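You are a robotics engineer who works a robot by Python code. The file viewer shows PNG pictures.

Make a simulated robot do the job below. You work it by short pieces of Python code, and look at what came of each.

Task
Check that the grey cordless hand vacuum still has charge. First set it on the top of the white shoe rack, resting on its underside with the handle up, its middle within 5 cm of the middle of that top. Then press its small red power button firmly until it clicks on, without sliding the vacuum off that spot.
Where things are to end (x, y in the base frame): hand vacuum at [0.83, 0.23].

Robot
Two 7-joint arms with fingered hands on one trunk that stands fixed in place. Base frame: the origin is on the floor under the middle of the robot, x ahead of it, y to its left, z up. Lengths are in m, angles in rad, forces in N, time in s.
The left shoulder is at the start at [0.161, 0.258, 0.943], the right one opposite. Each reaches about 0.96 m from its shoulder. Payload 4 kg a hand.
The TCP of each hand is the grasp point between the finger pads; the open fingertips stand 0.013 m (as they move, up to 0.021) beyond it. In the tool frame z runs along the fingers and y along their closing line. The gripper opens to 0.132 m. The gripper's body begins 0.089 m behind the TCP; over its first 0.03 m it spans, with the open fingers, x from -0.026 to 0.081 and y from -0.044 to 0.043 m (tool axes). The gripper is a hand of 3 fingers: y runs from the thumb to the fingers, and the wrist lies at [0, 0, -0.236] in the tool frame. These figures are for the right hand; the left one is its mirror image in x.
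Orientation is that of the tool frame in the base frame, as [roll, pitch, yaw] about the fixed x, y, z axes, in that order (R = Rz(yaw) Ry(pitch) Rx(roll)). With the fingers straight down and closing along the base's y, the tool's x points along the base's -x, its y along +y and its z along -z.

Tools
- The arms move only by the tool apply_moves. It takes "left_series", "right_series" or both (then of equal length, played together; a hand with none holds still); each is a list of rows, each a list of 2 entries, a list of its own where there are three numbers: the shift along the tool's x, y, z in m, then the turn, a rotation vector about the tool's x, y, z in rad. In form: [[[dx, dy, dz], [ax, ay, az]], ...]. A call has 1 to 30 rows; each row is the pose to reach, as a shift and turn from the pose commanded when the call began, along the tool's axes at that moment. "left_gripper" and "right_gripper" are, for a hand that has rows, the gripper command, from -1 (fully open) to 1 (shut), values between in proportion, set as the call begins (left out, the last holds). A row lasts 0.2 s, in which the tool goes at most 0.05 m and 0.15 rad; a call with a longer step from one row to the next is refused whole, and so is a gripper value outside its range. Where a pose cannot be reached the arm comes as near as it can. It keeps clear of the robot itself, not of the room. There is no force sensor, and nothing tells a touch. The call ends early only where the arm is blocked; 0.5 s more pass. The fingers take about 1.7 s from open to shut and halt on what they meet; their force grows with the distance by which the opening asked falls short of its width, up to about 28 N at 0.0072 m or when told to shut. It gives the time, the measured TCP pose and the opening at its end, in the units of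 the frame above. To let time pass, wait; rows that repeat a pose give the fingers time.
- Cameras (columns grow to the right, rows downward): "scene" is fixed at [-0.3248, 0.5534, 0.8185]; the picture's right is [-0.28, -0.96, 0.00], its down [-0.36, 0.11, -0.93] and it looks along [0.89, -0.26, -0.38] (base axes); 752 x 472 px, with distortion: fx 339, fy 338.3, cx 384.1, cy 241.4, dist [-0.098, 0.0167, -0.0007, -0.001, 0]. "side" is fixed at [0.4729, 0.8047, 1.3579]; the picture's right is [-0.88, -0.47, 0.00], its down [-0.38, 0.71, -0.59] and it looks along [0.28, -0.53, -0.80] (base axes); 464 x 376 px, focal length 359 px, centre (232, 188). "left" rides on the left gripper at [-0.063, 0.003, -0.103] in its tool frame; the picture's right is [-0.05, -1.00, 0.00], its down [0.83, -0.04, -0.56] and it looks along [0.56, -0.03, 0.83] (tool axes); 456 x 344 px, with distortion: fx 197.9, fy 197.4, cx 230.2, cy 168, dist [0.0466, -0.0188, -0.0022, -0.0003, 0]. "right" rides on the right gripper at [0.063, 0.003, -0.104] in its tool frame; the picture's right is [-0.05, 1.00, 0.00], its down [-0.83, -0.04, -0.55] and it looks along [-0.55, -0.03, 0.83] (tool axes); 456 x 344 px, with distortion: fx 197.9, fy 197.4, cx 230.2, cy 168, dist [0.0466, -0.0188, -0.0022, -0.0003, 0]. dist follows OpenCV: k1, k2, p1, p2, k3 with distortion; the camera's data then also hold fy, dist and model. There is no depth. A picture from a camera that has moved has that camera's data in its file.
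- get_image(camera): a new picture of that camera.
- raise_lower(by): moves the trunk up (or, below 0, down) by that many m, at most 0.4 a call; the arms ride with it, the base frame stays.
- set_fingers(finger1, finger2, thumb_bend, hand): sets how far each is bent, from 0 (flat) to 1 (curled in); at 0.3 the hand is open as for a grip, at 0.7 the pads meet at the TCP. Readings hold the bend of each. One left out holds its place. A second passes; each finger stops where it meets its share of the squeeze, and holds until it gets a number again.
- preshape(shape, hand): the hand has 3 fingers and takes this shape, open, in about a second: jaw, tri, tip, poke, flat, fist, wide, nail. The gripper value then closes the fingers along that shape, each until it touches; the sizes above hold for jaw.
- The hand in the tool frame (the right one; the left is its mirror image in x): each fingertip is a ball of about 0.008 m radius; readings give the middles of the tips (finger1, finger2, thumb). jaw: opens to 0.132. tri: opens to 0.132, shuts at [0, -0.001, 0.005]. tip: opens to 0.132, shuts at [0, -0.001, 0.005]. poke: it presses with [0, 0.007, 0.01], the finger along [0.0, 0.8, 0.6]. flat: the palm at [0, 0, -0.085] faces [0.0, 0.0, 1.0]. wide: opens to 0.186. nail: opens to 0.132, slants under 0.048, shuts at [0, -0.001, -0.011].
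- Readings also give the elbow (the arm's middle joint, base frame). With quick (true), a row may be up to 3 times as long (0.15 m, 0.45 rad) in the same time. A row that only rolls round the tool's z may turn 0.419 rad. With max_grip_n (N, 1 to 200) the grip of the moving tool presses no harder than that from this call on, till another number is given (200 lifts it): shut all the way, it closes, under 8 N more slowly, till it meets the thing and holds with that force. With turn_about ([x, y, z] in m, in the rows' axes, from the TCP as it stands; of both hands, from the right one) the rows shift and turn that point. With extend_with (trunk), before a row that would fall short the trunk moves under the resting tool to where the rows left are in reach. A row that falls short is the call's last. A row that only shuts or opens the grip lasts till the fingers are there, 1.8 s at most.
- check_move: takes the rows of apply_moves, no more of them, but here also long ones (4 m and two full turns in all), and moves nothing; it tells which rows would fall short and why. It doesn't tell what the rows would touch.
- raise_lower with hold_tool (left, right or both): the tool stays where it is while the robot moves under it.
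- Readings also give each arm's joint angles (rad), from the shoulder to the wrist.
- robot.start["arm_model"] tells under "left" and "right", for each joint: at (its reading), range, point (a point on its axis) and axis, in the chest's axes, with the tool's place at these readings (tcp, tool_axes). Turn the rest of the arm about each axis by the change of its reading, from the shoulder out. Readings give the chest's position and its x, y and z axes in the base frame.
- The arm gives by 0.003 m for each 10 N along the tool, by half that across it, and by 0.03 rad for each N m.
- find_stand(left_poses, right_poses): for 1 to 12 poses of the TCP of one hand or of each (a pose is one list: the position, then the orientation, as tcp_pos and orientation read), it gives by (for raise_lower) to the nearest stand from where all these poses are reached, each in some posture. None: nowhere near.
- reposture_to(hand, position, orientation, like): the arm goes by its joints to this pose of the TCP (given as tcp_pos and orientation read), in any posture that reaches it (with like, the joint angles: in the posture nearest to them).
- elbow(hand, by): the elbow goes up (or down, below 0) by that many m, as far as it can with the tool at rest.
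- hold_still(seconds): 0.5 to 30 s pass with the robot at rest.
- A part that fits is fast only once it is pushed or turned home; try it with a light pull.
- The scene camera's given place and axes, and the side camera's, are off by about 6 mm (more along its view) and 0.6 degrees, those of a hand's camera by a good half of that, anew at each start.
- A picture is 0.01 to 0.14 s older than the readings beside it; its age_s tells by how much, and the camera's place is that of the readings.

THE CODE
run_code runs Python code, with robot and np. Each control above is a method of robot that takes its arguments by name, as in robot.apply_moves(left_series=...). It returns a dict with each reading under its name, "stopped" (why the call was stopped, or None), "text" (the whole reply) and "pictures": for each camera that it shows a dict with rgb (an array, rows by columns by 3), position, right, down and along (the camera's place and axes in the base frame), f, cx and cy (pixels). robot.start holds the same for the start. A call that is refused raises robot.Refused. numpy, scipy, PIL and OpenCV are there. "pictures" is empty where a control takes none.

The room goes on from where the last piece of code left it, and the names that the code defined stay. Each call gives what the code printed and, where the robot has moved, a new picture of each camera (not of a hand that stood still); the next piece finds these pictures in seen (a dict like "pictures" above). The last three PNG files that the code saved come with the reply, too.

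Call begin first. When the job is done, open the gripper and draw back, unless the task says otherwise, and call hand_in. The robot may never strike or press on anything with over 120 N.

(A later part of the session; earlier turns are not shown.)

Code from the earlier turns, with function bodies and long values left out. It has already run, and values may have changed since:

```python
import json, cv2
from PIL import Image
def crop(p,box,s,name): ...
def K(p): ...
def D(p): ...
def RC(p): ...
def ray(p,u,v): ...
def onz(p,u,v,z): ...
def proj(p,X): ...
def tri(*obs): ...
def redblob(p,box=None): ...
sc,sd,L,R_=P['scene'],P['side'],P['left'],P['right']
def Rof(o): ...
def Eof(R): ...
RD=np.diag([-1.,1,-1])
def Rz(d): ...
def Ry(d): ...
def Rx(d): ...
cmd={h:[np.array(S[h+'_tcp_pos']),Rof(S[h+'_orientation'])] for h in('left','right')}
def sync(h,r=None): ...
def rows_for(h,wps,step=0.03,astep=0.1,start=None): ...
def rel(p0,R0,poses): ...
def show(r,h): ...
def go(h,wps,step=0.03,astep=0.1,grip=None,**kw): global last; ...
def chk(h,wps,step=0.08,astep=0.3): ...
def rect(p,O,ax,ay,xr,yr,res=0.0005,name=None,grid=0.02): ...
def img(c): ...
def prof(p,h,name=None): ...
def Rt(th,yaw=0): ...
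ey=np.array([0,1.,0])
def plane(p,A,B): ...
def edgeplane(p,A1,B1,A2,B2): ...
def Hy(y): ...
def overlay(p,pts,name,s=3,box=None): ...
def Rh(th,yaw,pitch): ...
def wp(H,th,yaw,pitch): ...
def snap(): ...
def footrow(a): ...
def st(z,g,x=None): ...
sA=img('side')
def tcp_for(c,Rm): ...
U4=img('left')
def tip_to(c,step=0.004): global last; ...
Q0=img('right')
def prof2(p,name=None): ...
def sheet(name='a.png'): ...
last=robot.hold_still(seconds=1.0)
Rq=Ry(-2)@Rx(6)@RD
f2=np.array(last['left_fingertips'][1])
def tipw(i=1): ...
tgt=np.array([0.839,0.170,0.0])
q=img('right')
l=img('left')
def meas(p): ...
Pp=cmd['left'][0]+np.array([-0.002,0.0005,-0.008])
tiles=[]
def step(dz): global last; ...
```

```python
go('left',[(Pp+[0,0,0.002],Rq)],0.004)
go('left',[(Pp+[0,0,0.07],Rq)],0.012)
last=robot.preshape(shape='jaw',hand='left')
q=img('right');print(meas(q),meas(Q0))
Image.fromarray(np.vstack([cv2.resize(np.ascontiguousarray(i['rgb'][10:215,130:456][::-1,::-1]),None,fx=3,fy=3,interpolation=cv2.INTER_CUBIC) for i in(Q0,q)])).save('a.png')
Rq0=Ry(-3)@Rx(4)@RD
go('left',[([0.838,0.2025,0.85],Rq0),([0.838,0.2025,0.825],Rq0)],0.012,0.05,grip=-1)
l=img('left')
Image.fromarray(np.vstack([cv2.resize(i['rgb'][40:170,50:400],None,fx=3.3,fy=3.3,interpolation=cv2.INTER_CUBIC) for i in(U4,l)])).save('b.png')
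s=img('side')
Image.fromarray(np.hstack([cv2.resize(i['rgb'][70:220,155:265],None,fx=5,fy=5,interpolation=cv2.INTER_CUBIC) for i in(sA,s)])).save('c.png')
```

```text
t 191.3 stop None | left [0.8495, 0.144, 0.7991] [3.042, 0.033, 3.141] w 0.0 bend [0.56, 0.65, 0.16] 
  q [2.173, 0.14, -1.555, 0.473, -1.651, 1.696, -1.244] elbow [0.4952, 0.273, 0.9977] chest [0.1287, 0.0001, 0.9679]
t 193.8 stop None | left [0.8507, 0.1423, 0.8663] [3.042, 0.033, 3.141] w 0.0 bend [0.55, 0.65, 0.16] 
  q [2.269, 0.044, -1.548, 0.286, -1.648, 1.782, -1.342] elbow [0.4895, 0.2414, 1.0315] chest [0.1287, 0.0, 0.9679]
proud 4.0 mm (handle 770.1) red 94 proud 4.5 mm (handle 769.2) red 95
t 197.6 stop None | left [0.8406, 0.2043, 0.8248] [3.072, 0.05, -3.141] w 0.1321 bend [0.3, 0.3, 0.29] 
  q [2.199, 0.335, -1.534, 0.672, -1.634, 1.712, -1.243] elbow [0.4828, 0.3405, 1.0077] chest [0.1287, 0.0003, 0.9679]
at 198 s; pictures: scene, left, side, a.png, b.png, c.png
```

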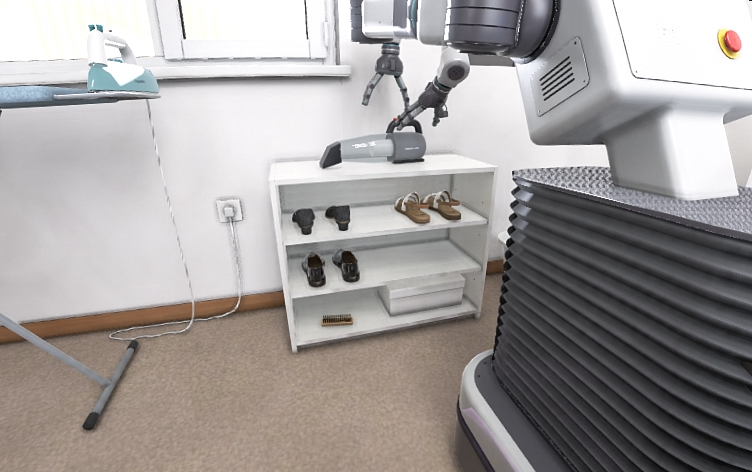

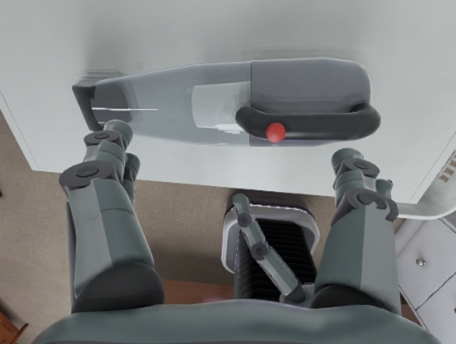

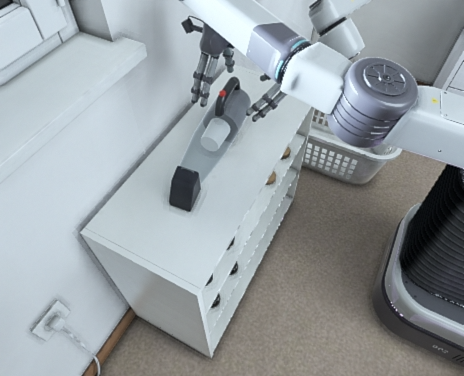

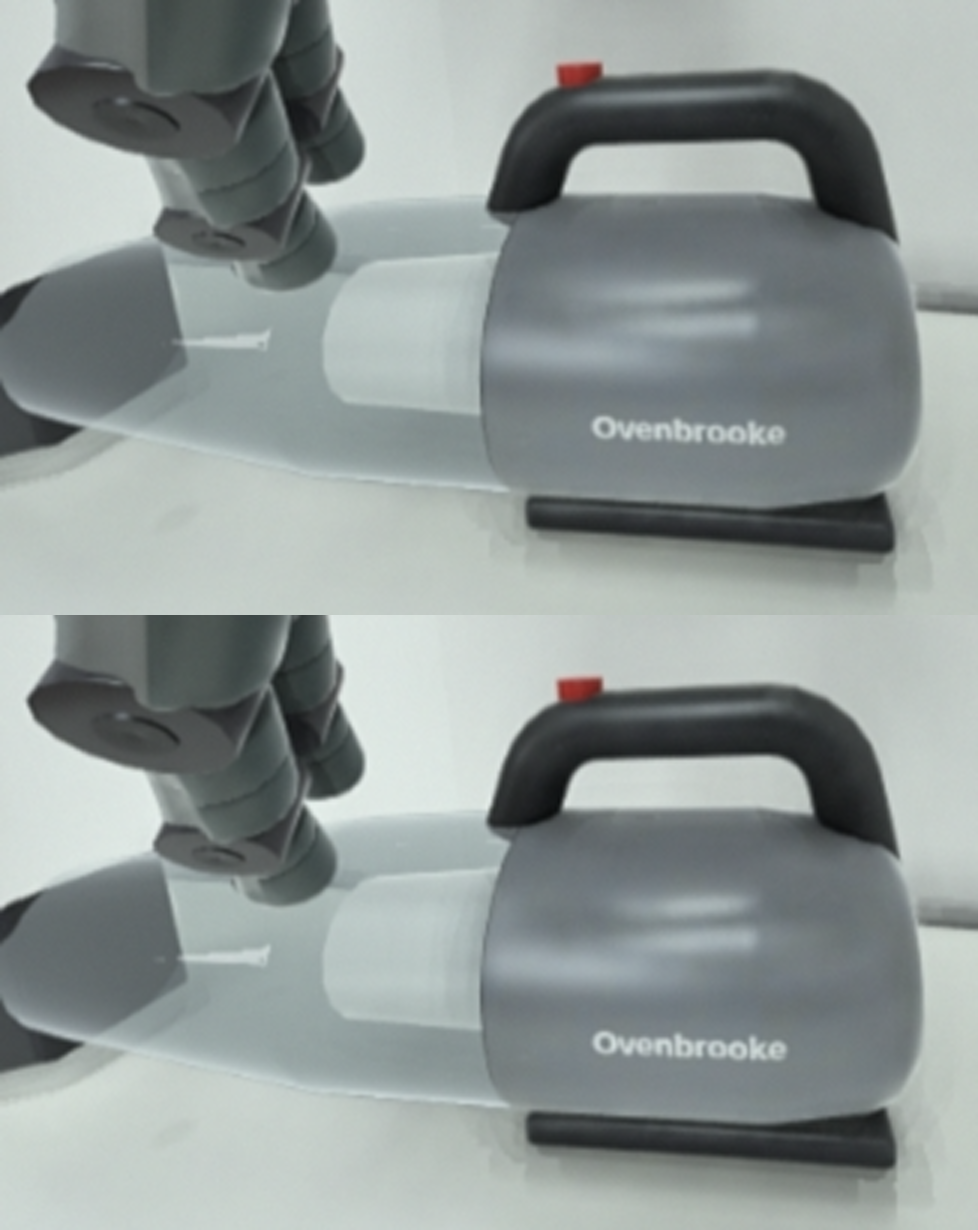

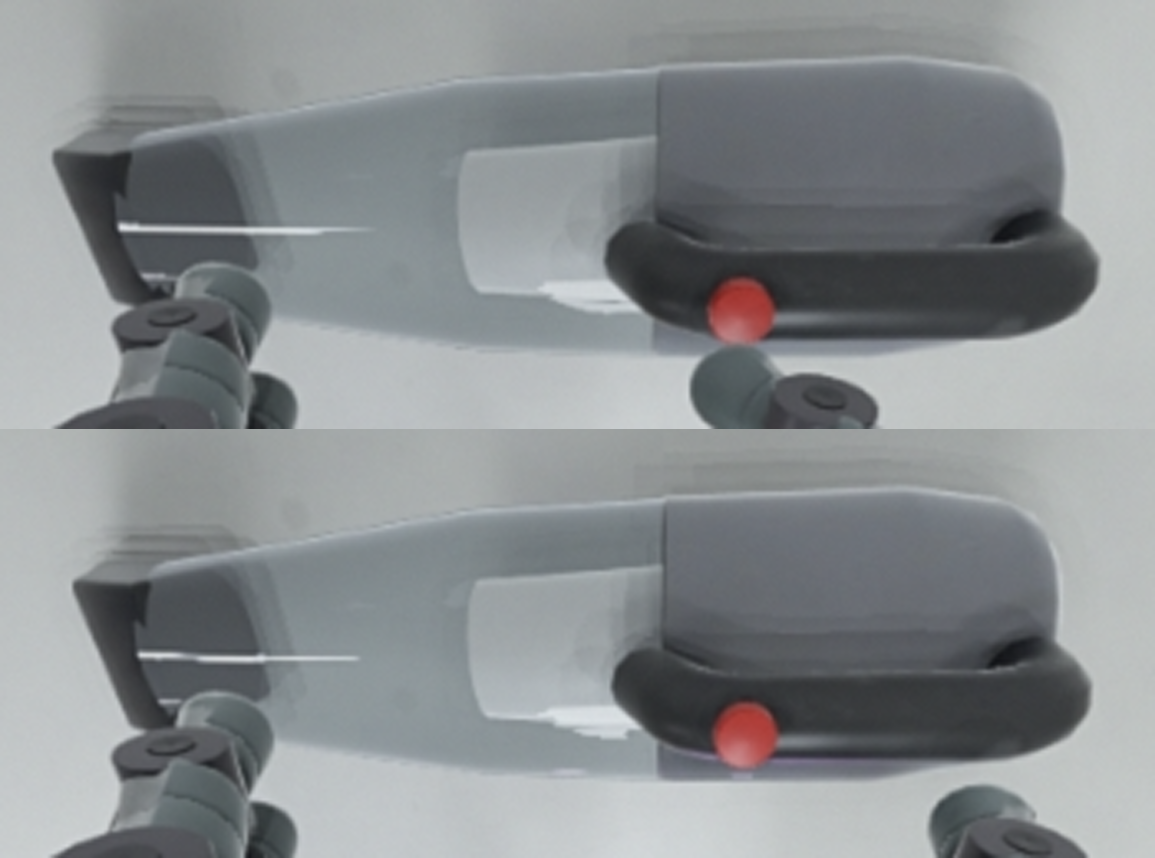

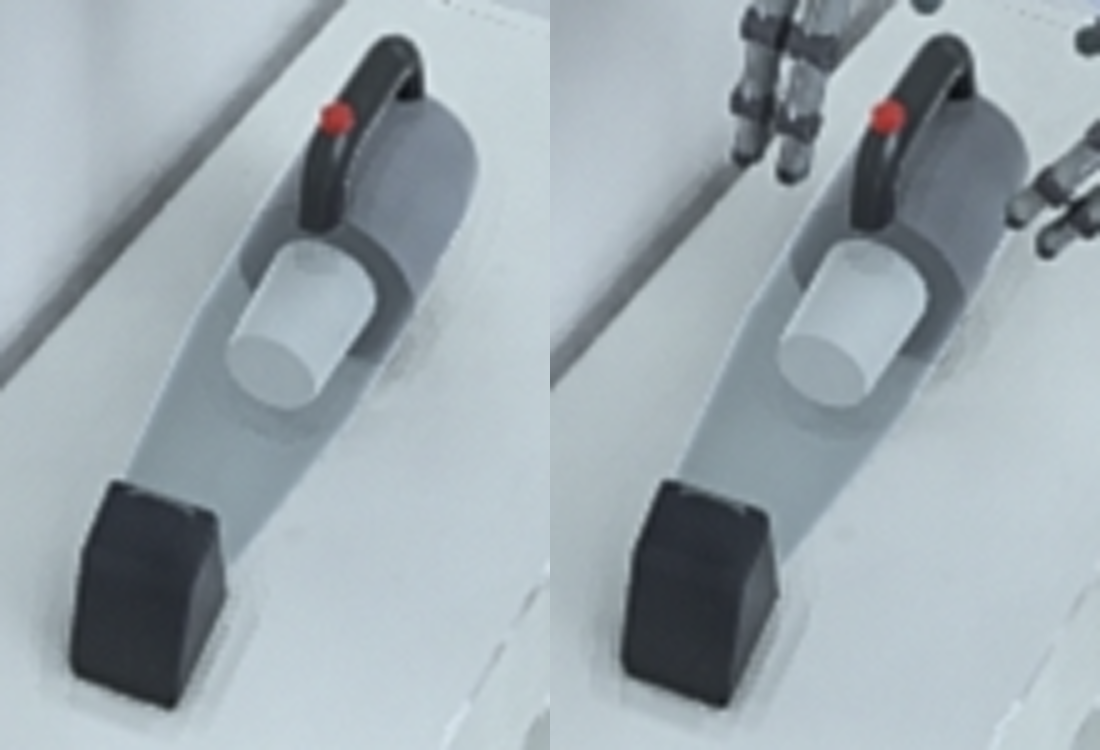

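```python
def fine(p):
    im=p['rgb'].astype(float)
    G=im[...,1]
    def edge(c0,c1):
        out=[]
        for c in range(c0,c1):
            g=G[183:197,c];bg=G[196:198,c].mean();fg=g[3:6].mean() if c>250 else g[0:3].mean()
            seg=G[187:197,c] if c>250 else G[185:197,c]
            out.append(197-np.clip((seg-fg)/(bg-fg),-0.2,1.2).sum())
        return np.mean(out)
    return round(edge(259,267),2),round(edge(228,246),2),round(edge(259,267)-edge(228,246),2)
print('before',fine(Q0))
print('after',fine(q),[fine(img('right')) for i in range(3)])
Image.fromarray(np.hstack([cv2.resize(i['rgb'][172:204,236:280],None,fx=14,fy=14,interpolation=cv2.INTER_NEAREST) for i in(Q0,q)])).save('a.png')
go('left',[([0.80,0.21,0.90],Rq0),([0.62,0.36,0.92],RD)],0.025,0.1)
Rb=Rz(75)@Ry(-35)@RD
path=[([0.72,0.03,0.80],Rz(30)@Ry(-40)@RD),([0.80,-0.06,0.76],Rb)]
r=chk('right',path,0.04,0.15)
if 'every row' in r['text']:
    go('right',path,0.02,0.08)
    i=img('right');Image.fromarray(cv2.resize(np.ascontiguousarray(i['rgb'][::-1,::-1]),None,fx=2.5,fy=2.5,interpolation=cv2.INTER_CUBIC)).save('b.png')
```

```text
before (np.float64(193.63), np.float64(191.35), np.float64(2.28))
after (np.float64(193.73), np.float64(191.15), np.float64(2.59)) [(np.float64(193.85), np.float64(191.72), np.float64(2.13)), (np.float64(193.84), np.float64(191.68), np.float64(2.16)), (np.float64(193.83), np.float64(191.72), np.float64(2.1))]
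t 201.0 stop None | left [0.6197, 0.3581, 0.9191] [-3.137, -0.004, 3.139] w 0.1321 bend [0.3, 0.3, 0.29] 
  q [2.36, 1.107, -1.466, 1.553, -1.422, 1.96, -1.087] elbow [0.324, 0.5459, 1.0128] chest [0.1278, 0.0015, 0.9704]
9 every row is in reach
right fingertips at the last pose, as now bent (base frame): [[0.729, -0.047, 0.751], [0.734, -0.028, 0.764], [0.875, -0.077, 0.759]]
t 204.7 stop None | right [0.8018, -0.0584, 0.7616] [3.141, 0.615, -1.831] w 0.132 bend [0.3, 0.3, 0.3] 
  q [1.888, 0.553, -1.363, 1.126, -1.304, 1.187, 0.74] elbow [0.4574, -0.4087, 0.9152] chest [0.1278, 0.0009, 0.97]
at 205 s; pictures: scene, right, left, side, a.png, b.png
```

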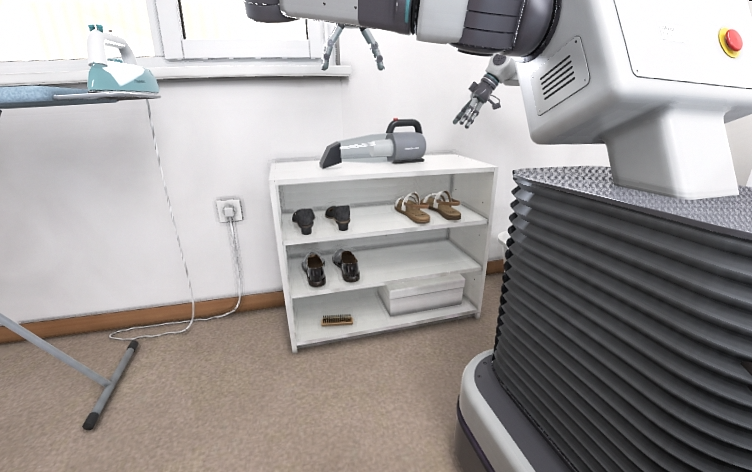

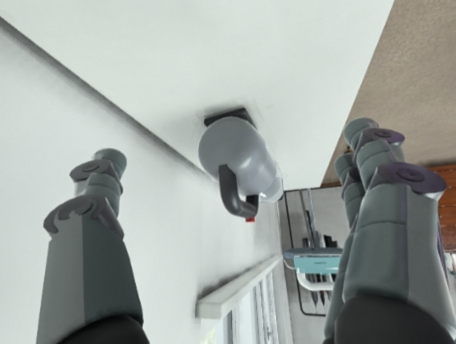

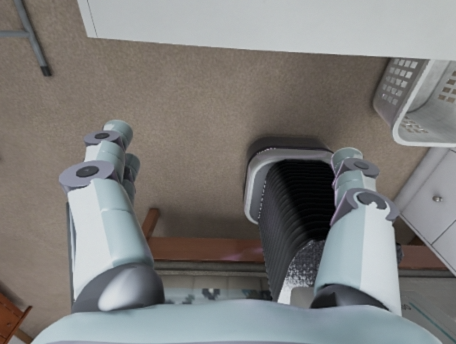

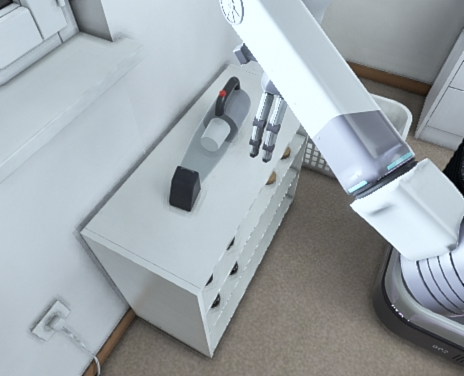

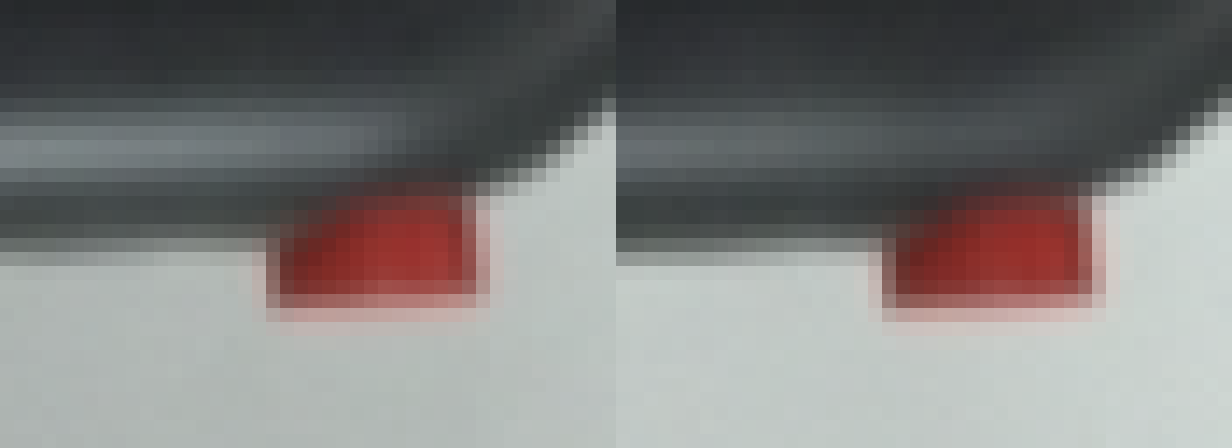

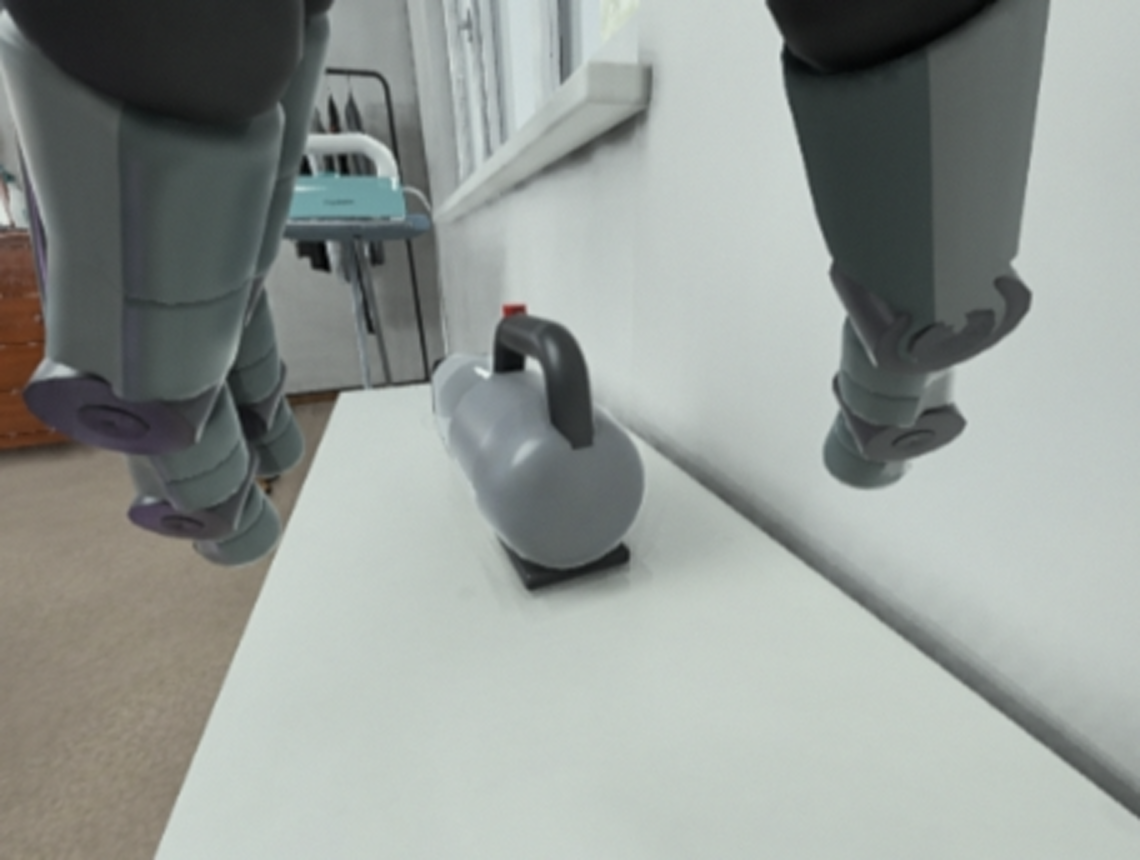

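```python
go('right',[([0.72,-0.10,0.84],Rz(45)@Ry(-25)@RD),([0.55,-0.2,0.88],RD)],0.025,0.1)
go('left',[([0.48,0.48,0.90],RD)],0.025,0.1)
s,c=img('side'),img('scene')
n=(onz(s,169.5,205,0.625)+onz(s,190,211.5,0.625))/2
bt=tri((s,*redblob(s)[0][0]),(c,395,119.2))[0];print('button',bt,'nozzle',n)
u=(bt-n)[:2];u/=np.linalg.norm(u);rear=bt[:2]+u*0.108;mid=(rear+n[:2])/2
print('middle',mid,'off target',np.linalg.norm(mid-[0.83,0.23]),'off rack middle',np.linalg.norm(mid-[0.822,0.231]))
Image.fromarray(np.hstack([cv2.resize(i['rgb'][100:370,200:520],None,fx=2,fy=2,interpolation=cv2.INTER_CUBIC) for i in(sc,c)])).save('a.png')
```

```text
t 208.2 stop None | right [0.5516, -0.1996, 0.8796] [-3.137, 0.001, 3.14] w 0.132 bend [0.3, 0.3, 0.3] 
  q [2.361, 0.948, -1.515, 1.876, -1.299, 1.81, 2.541] elbow [0.3717, -0.5166, 1.0246] chest [0.1289, 0.0008, 0.968]
t 210.2 stop None | left [0.5011, 0.4639, 0.902] [-3.137, -0.002, 3.139] w 0.1321 bend [0.3, 0.3, 0.29] 
  q [2.384, 1.552, -1.445, 1.829, -1.429, 2.023, -1.26] elbow [0.1878, 0.598, 0.9723] chest [0.1247, 0.0008, 0.9731]
button [0.8357 0.1729 0.7744] nozzle [0.81096098 0.43928079 0.625     ]
middle [0.82832403 0.25232178] off target 0.02238460598210237 off rack middle 0.02223986323815064
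at 210 s; pictures: scene, right, left, side, a.png
```

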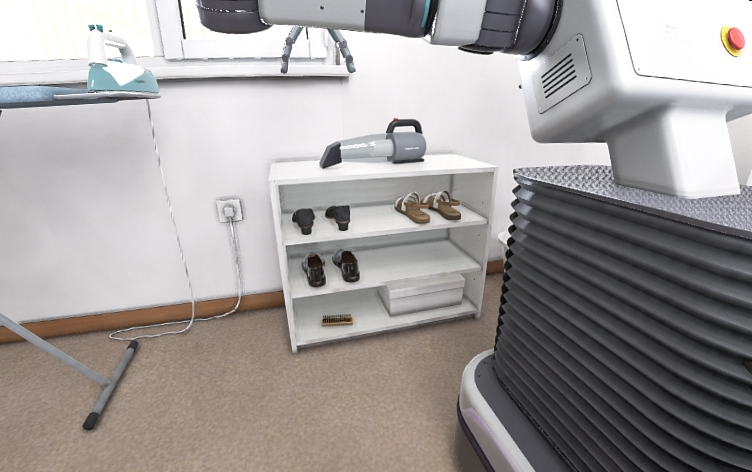

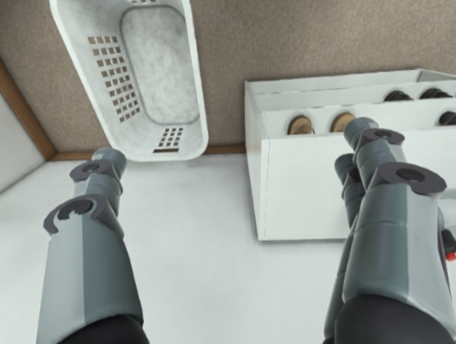

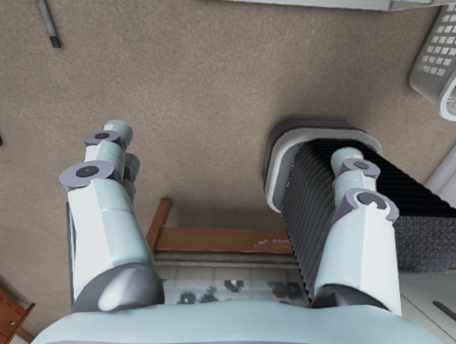

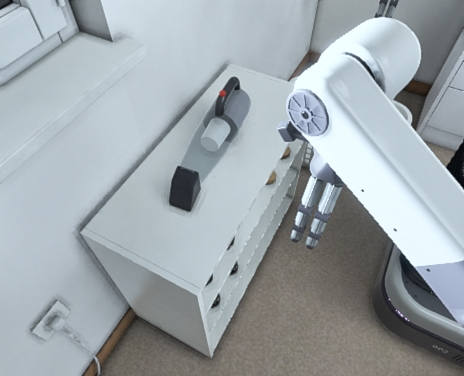

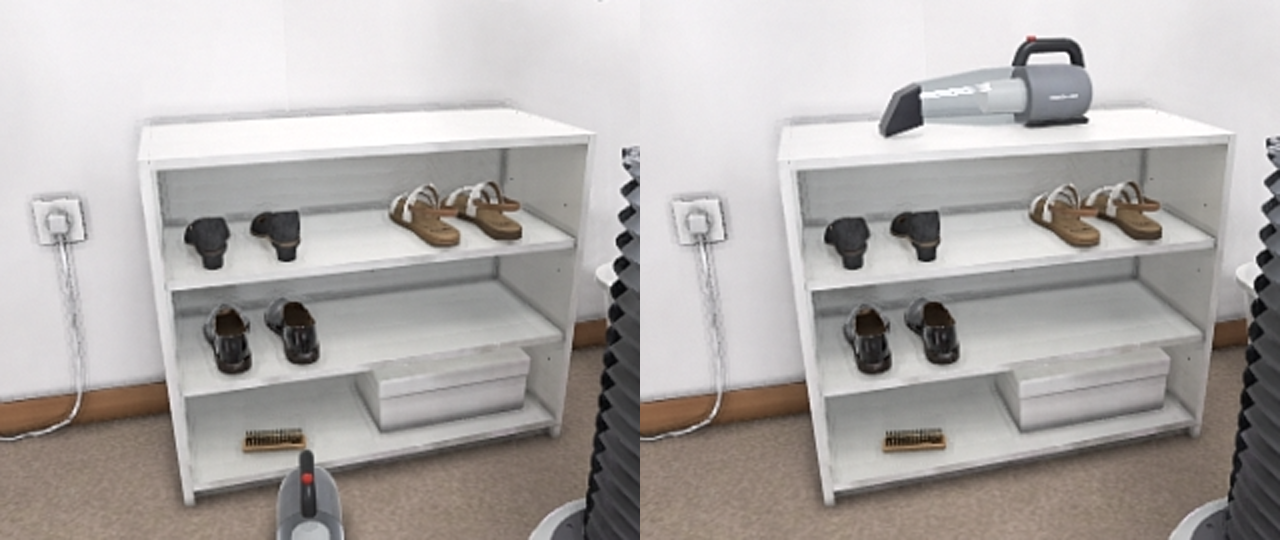

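Request:
hand_in()

```text
Handed in.
```

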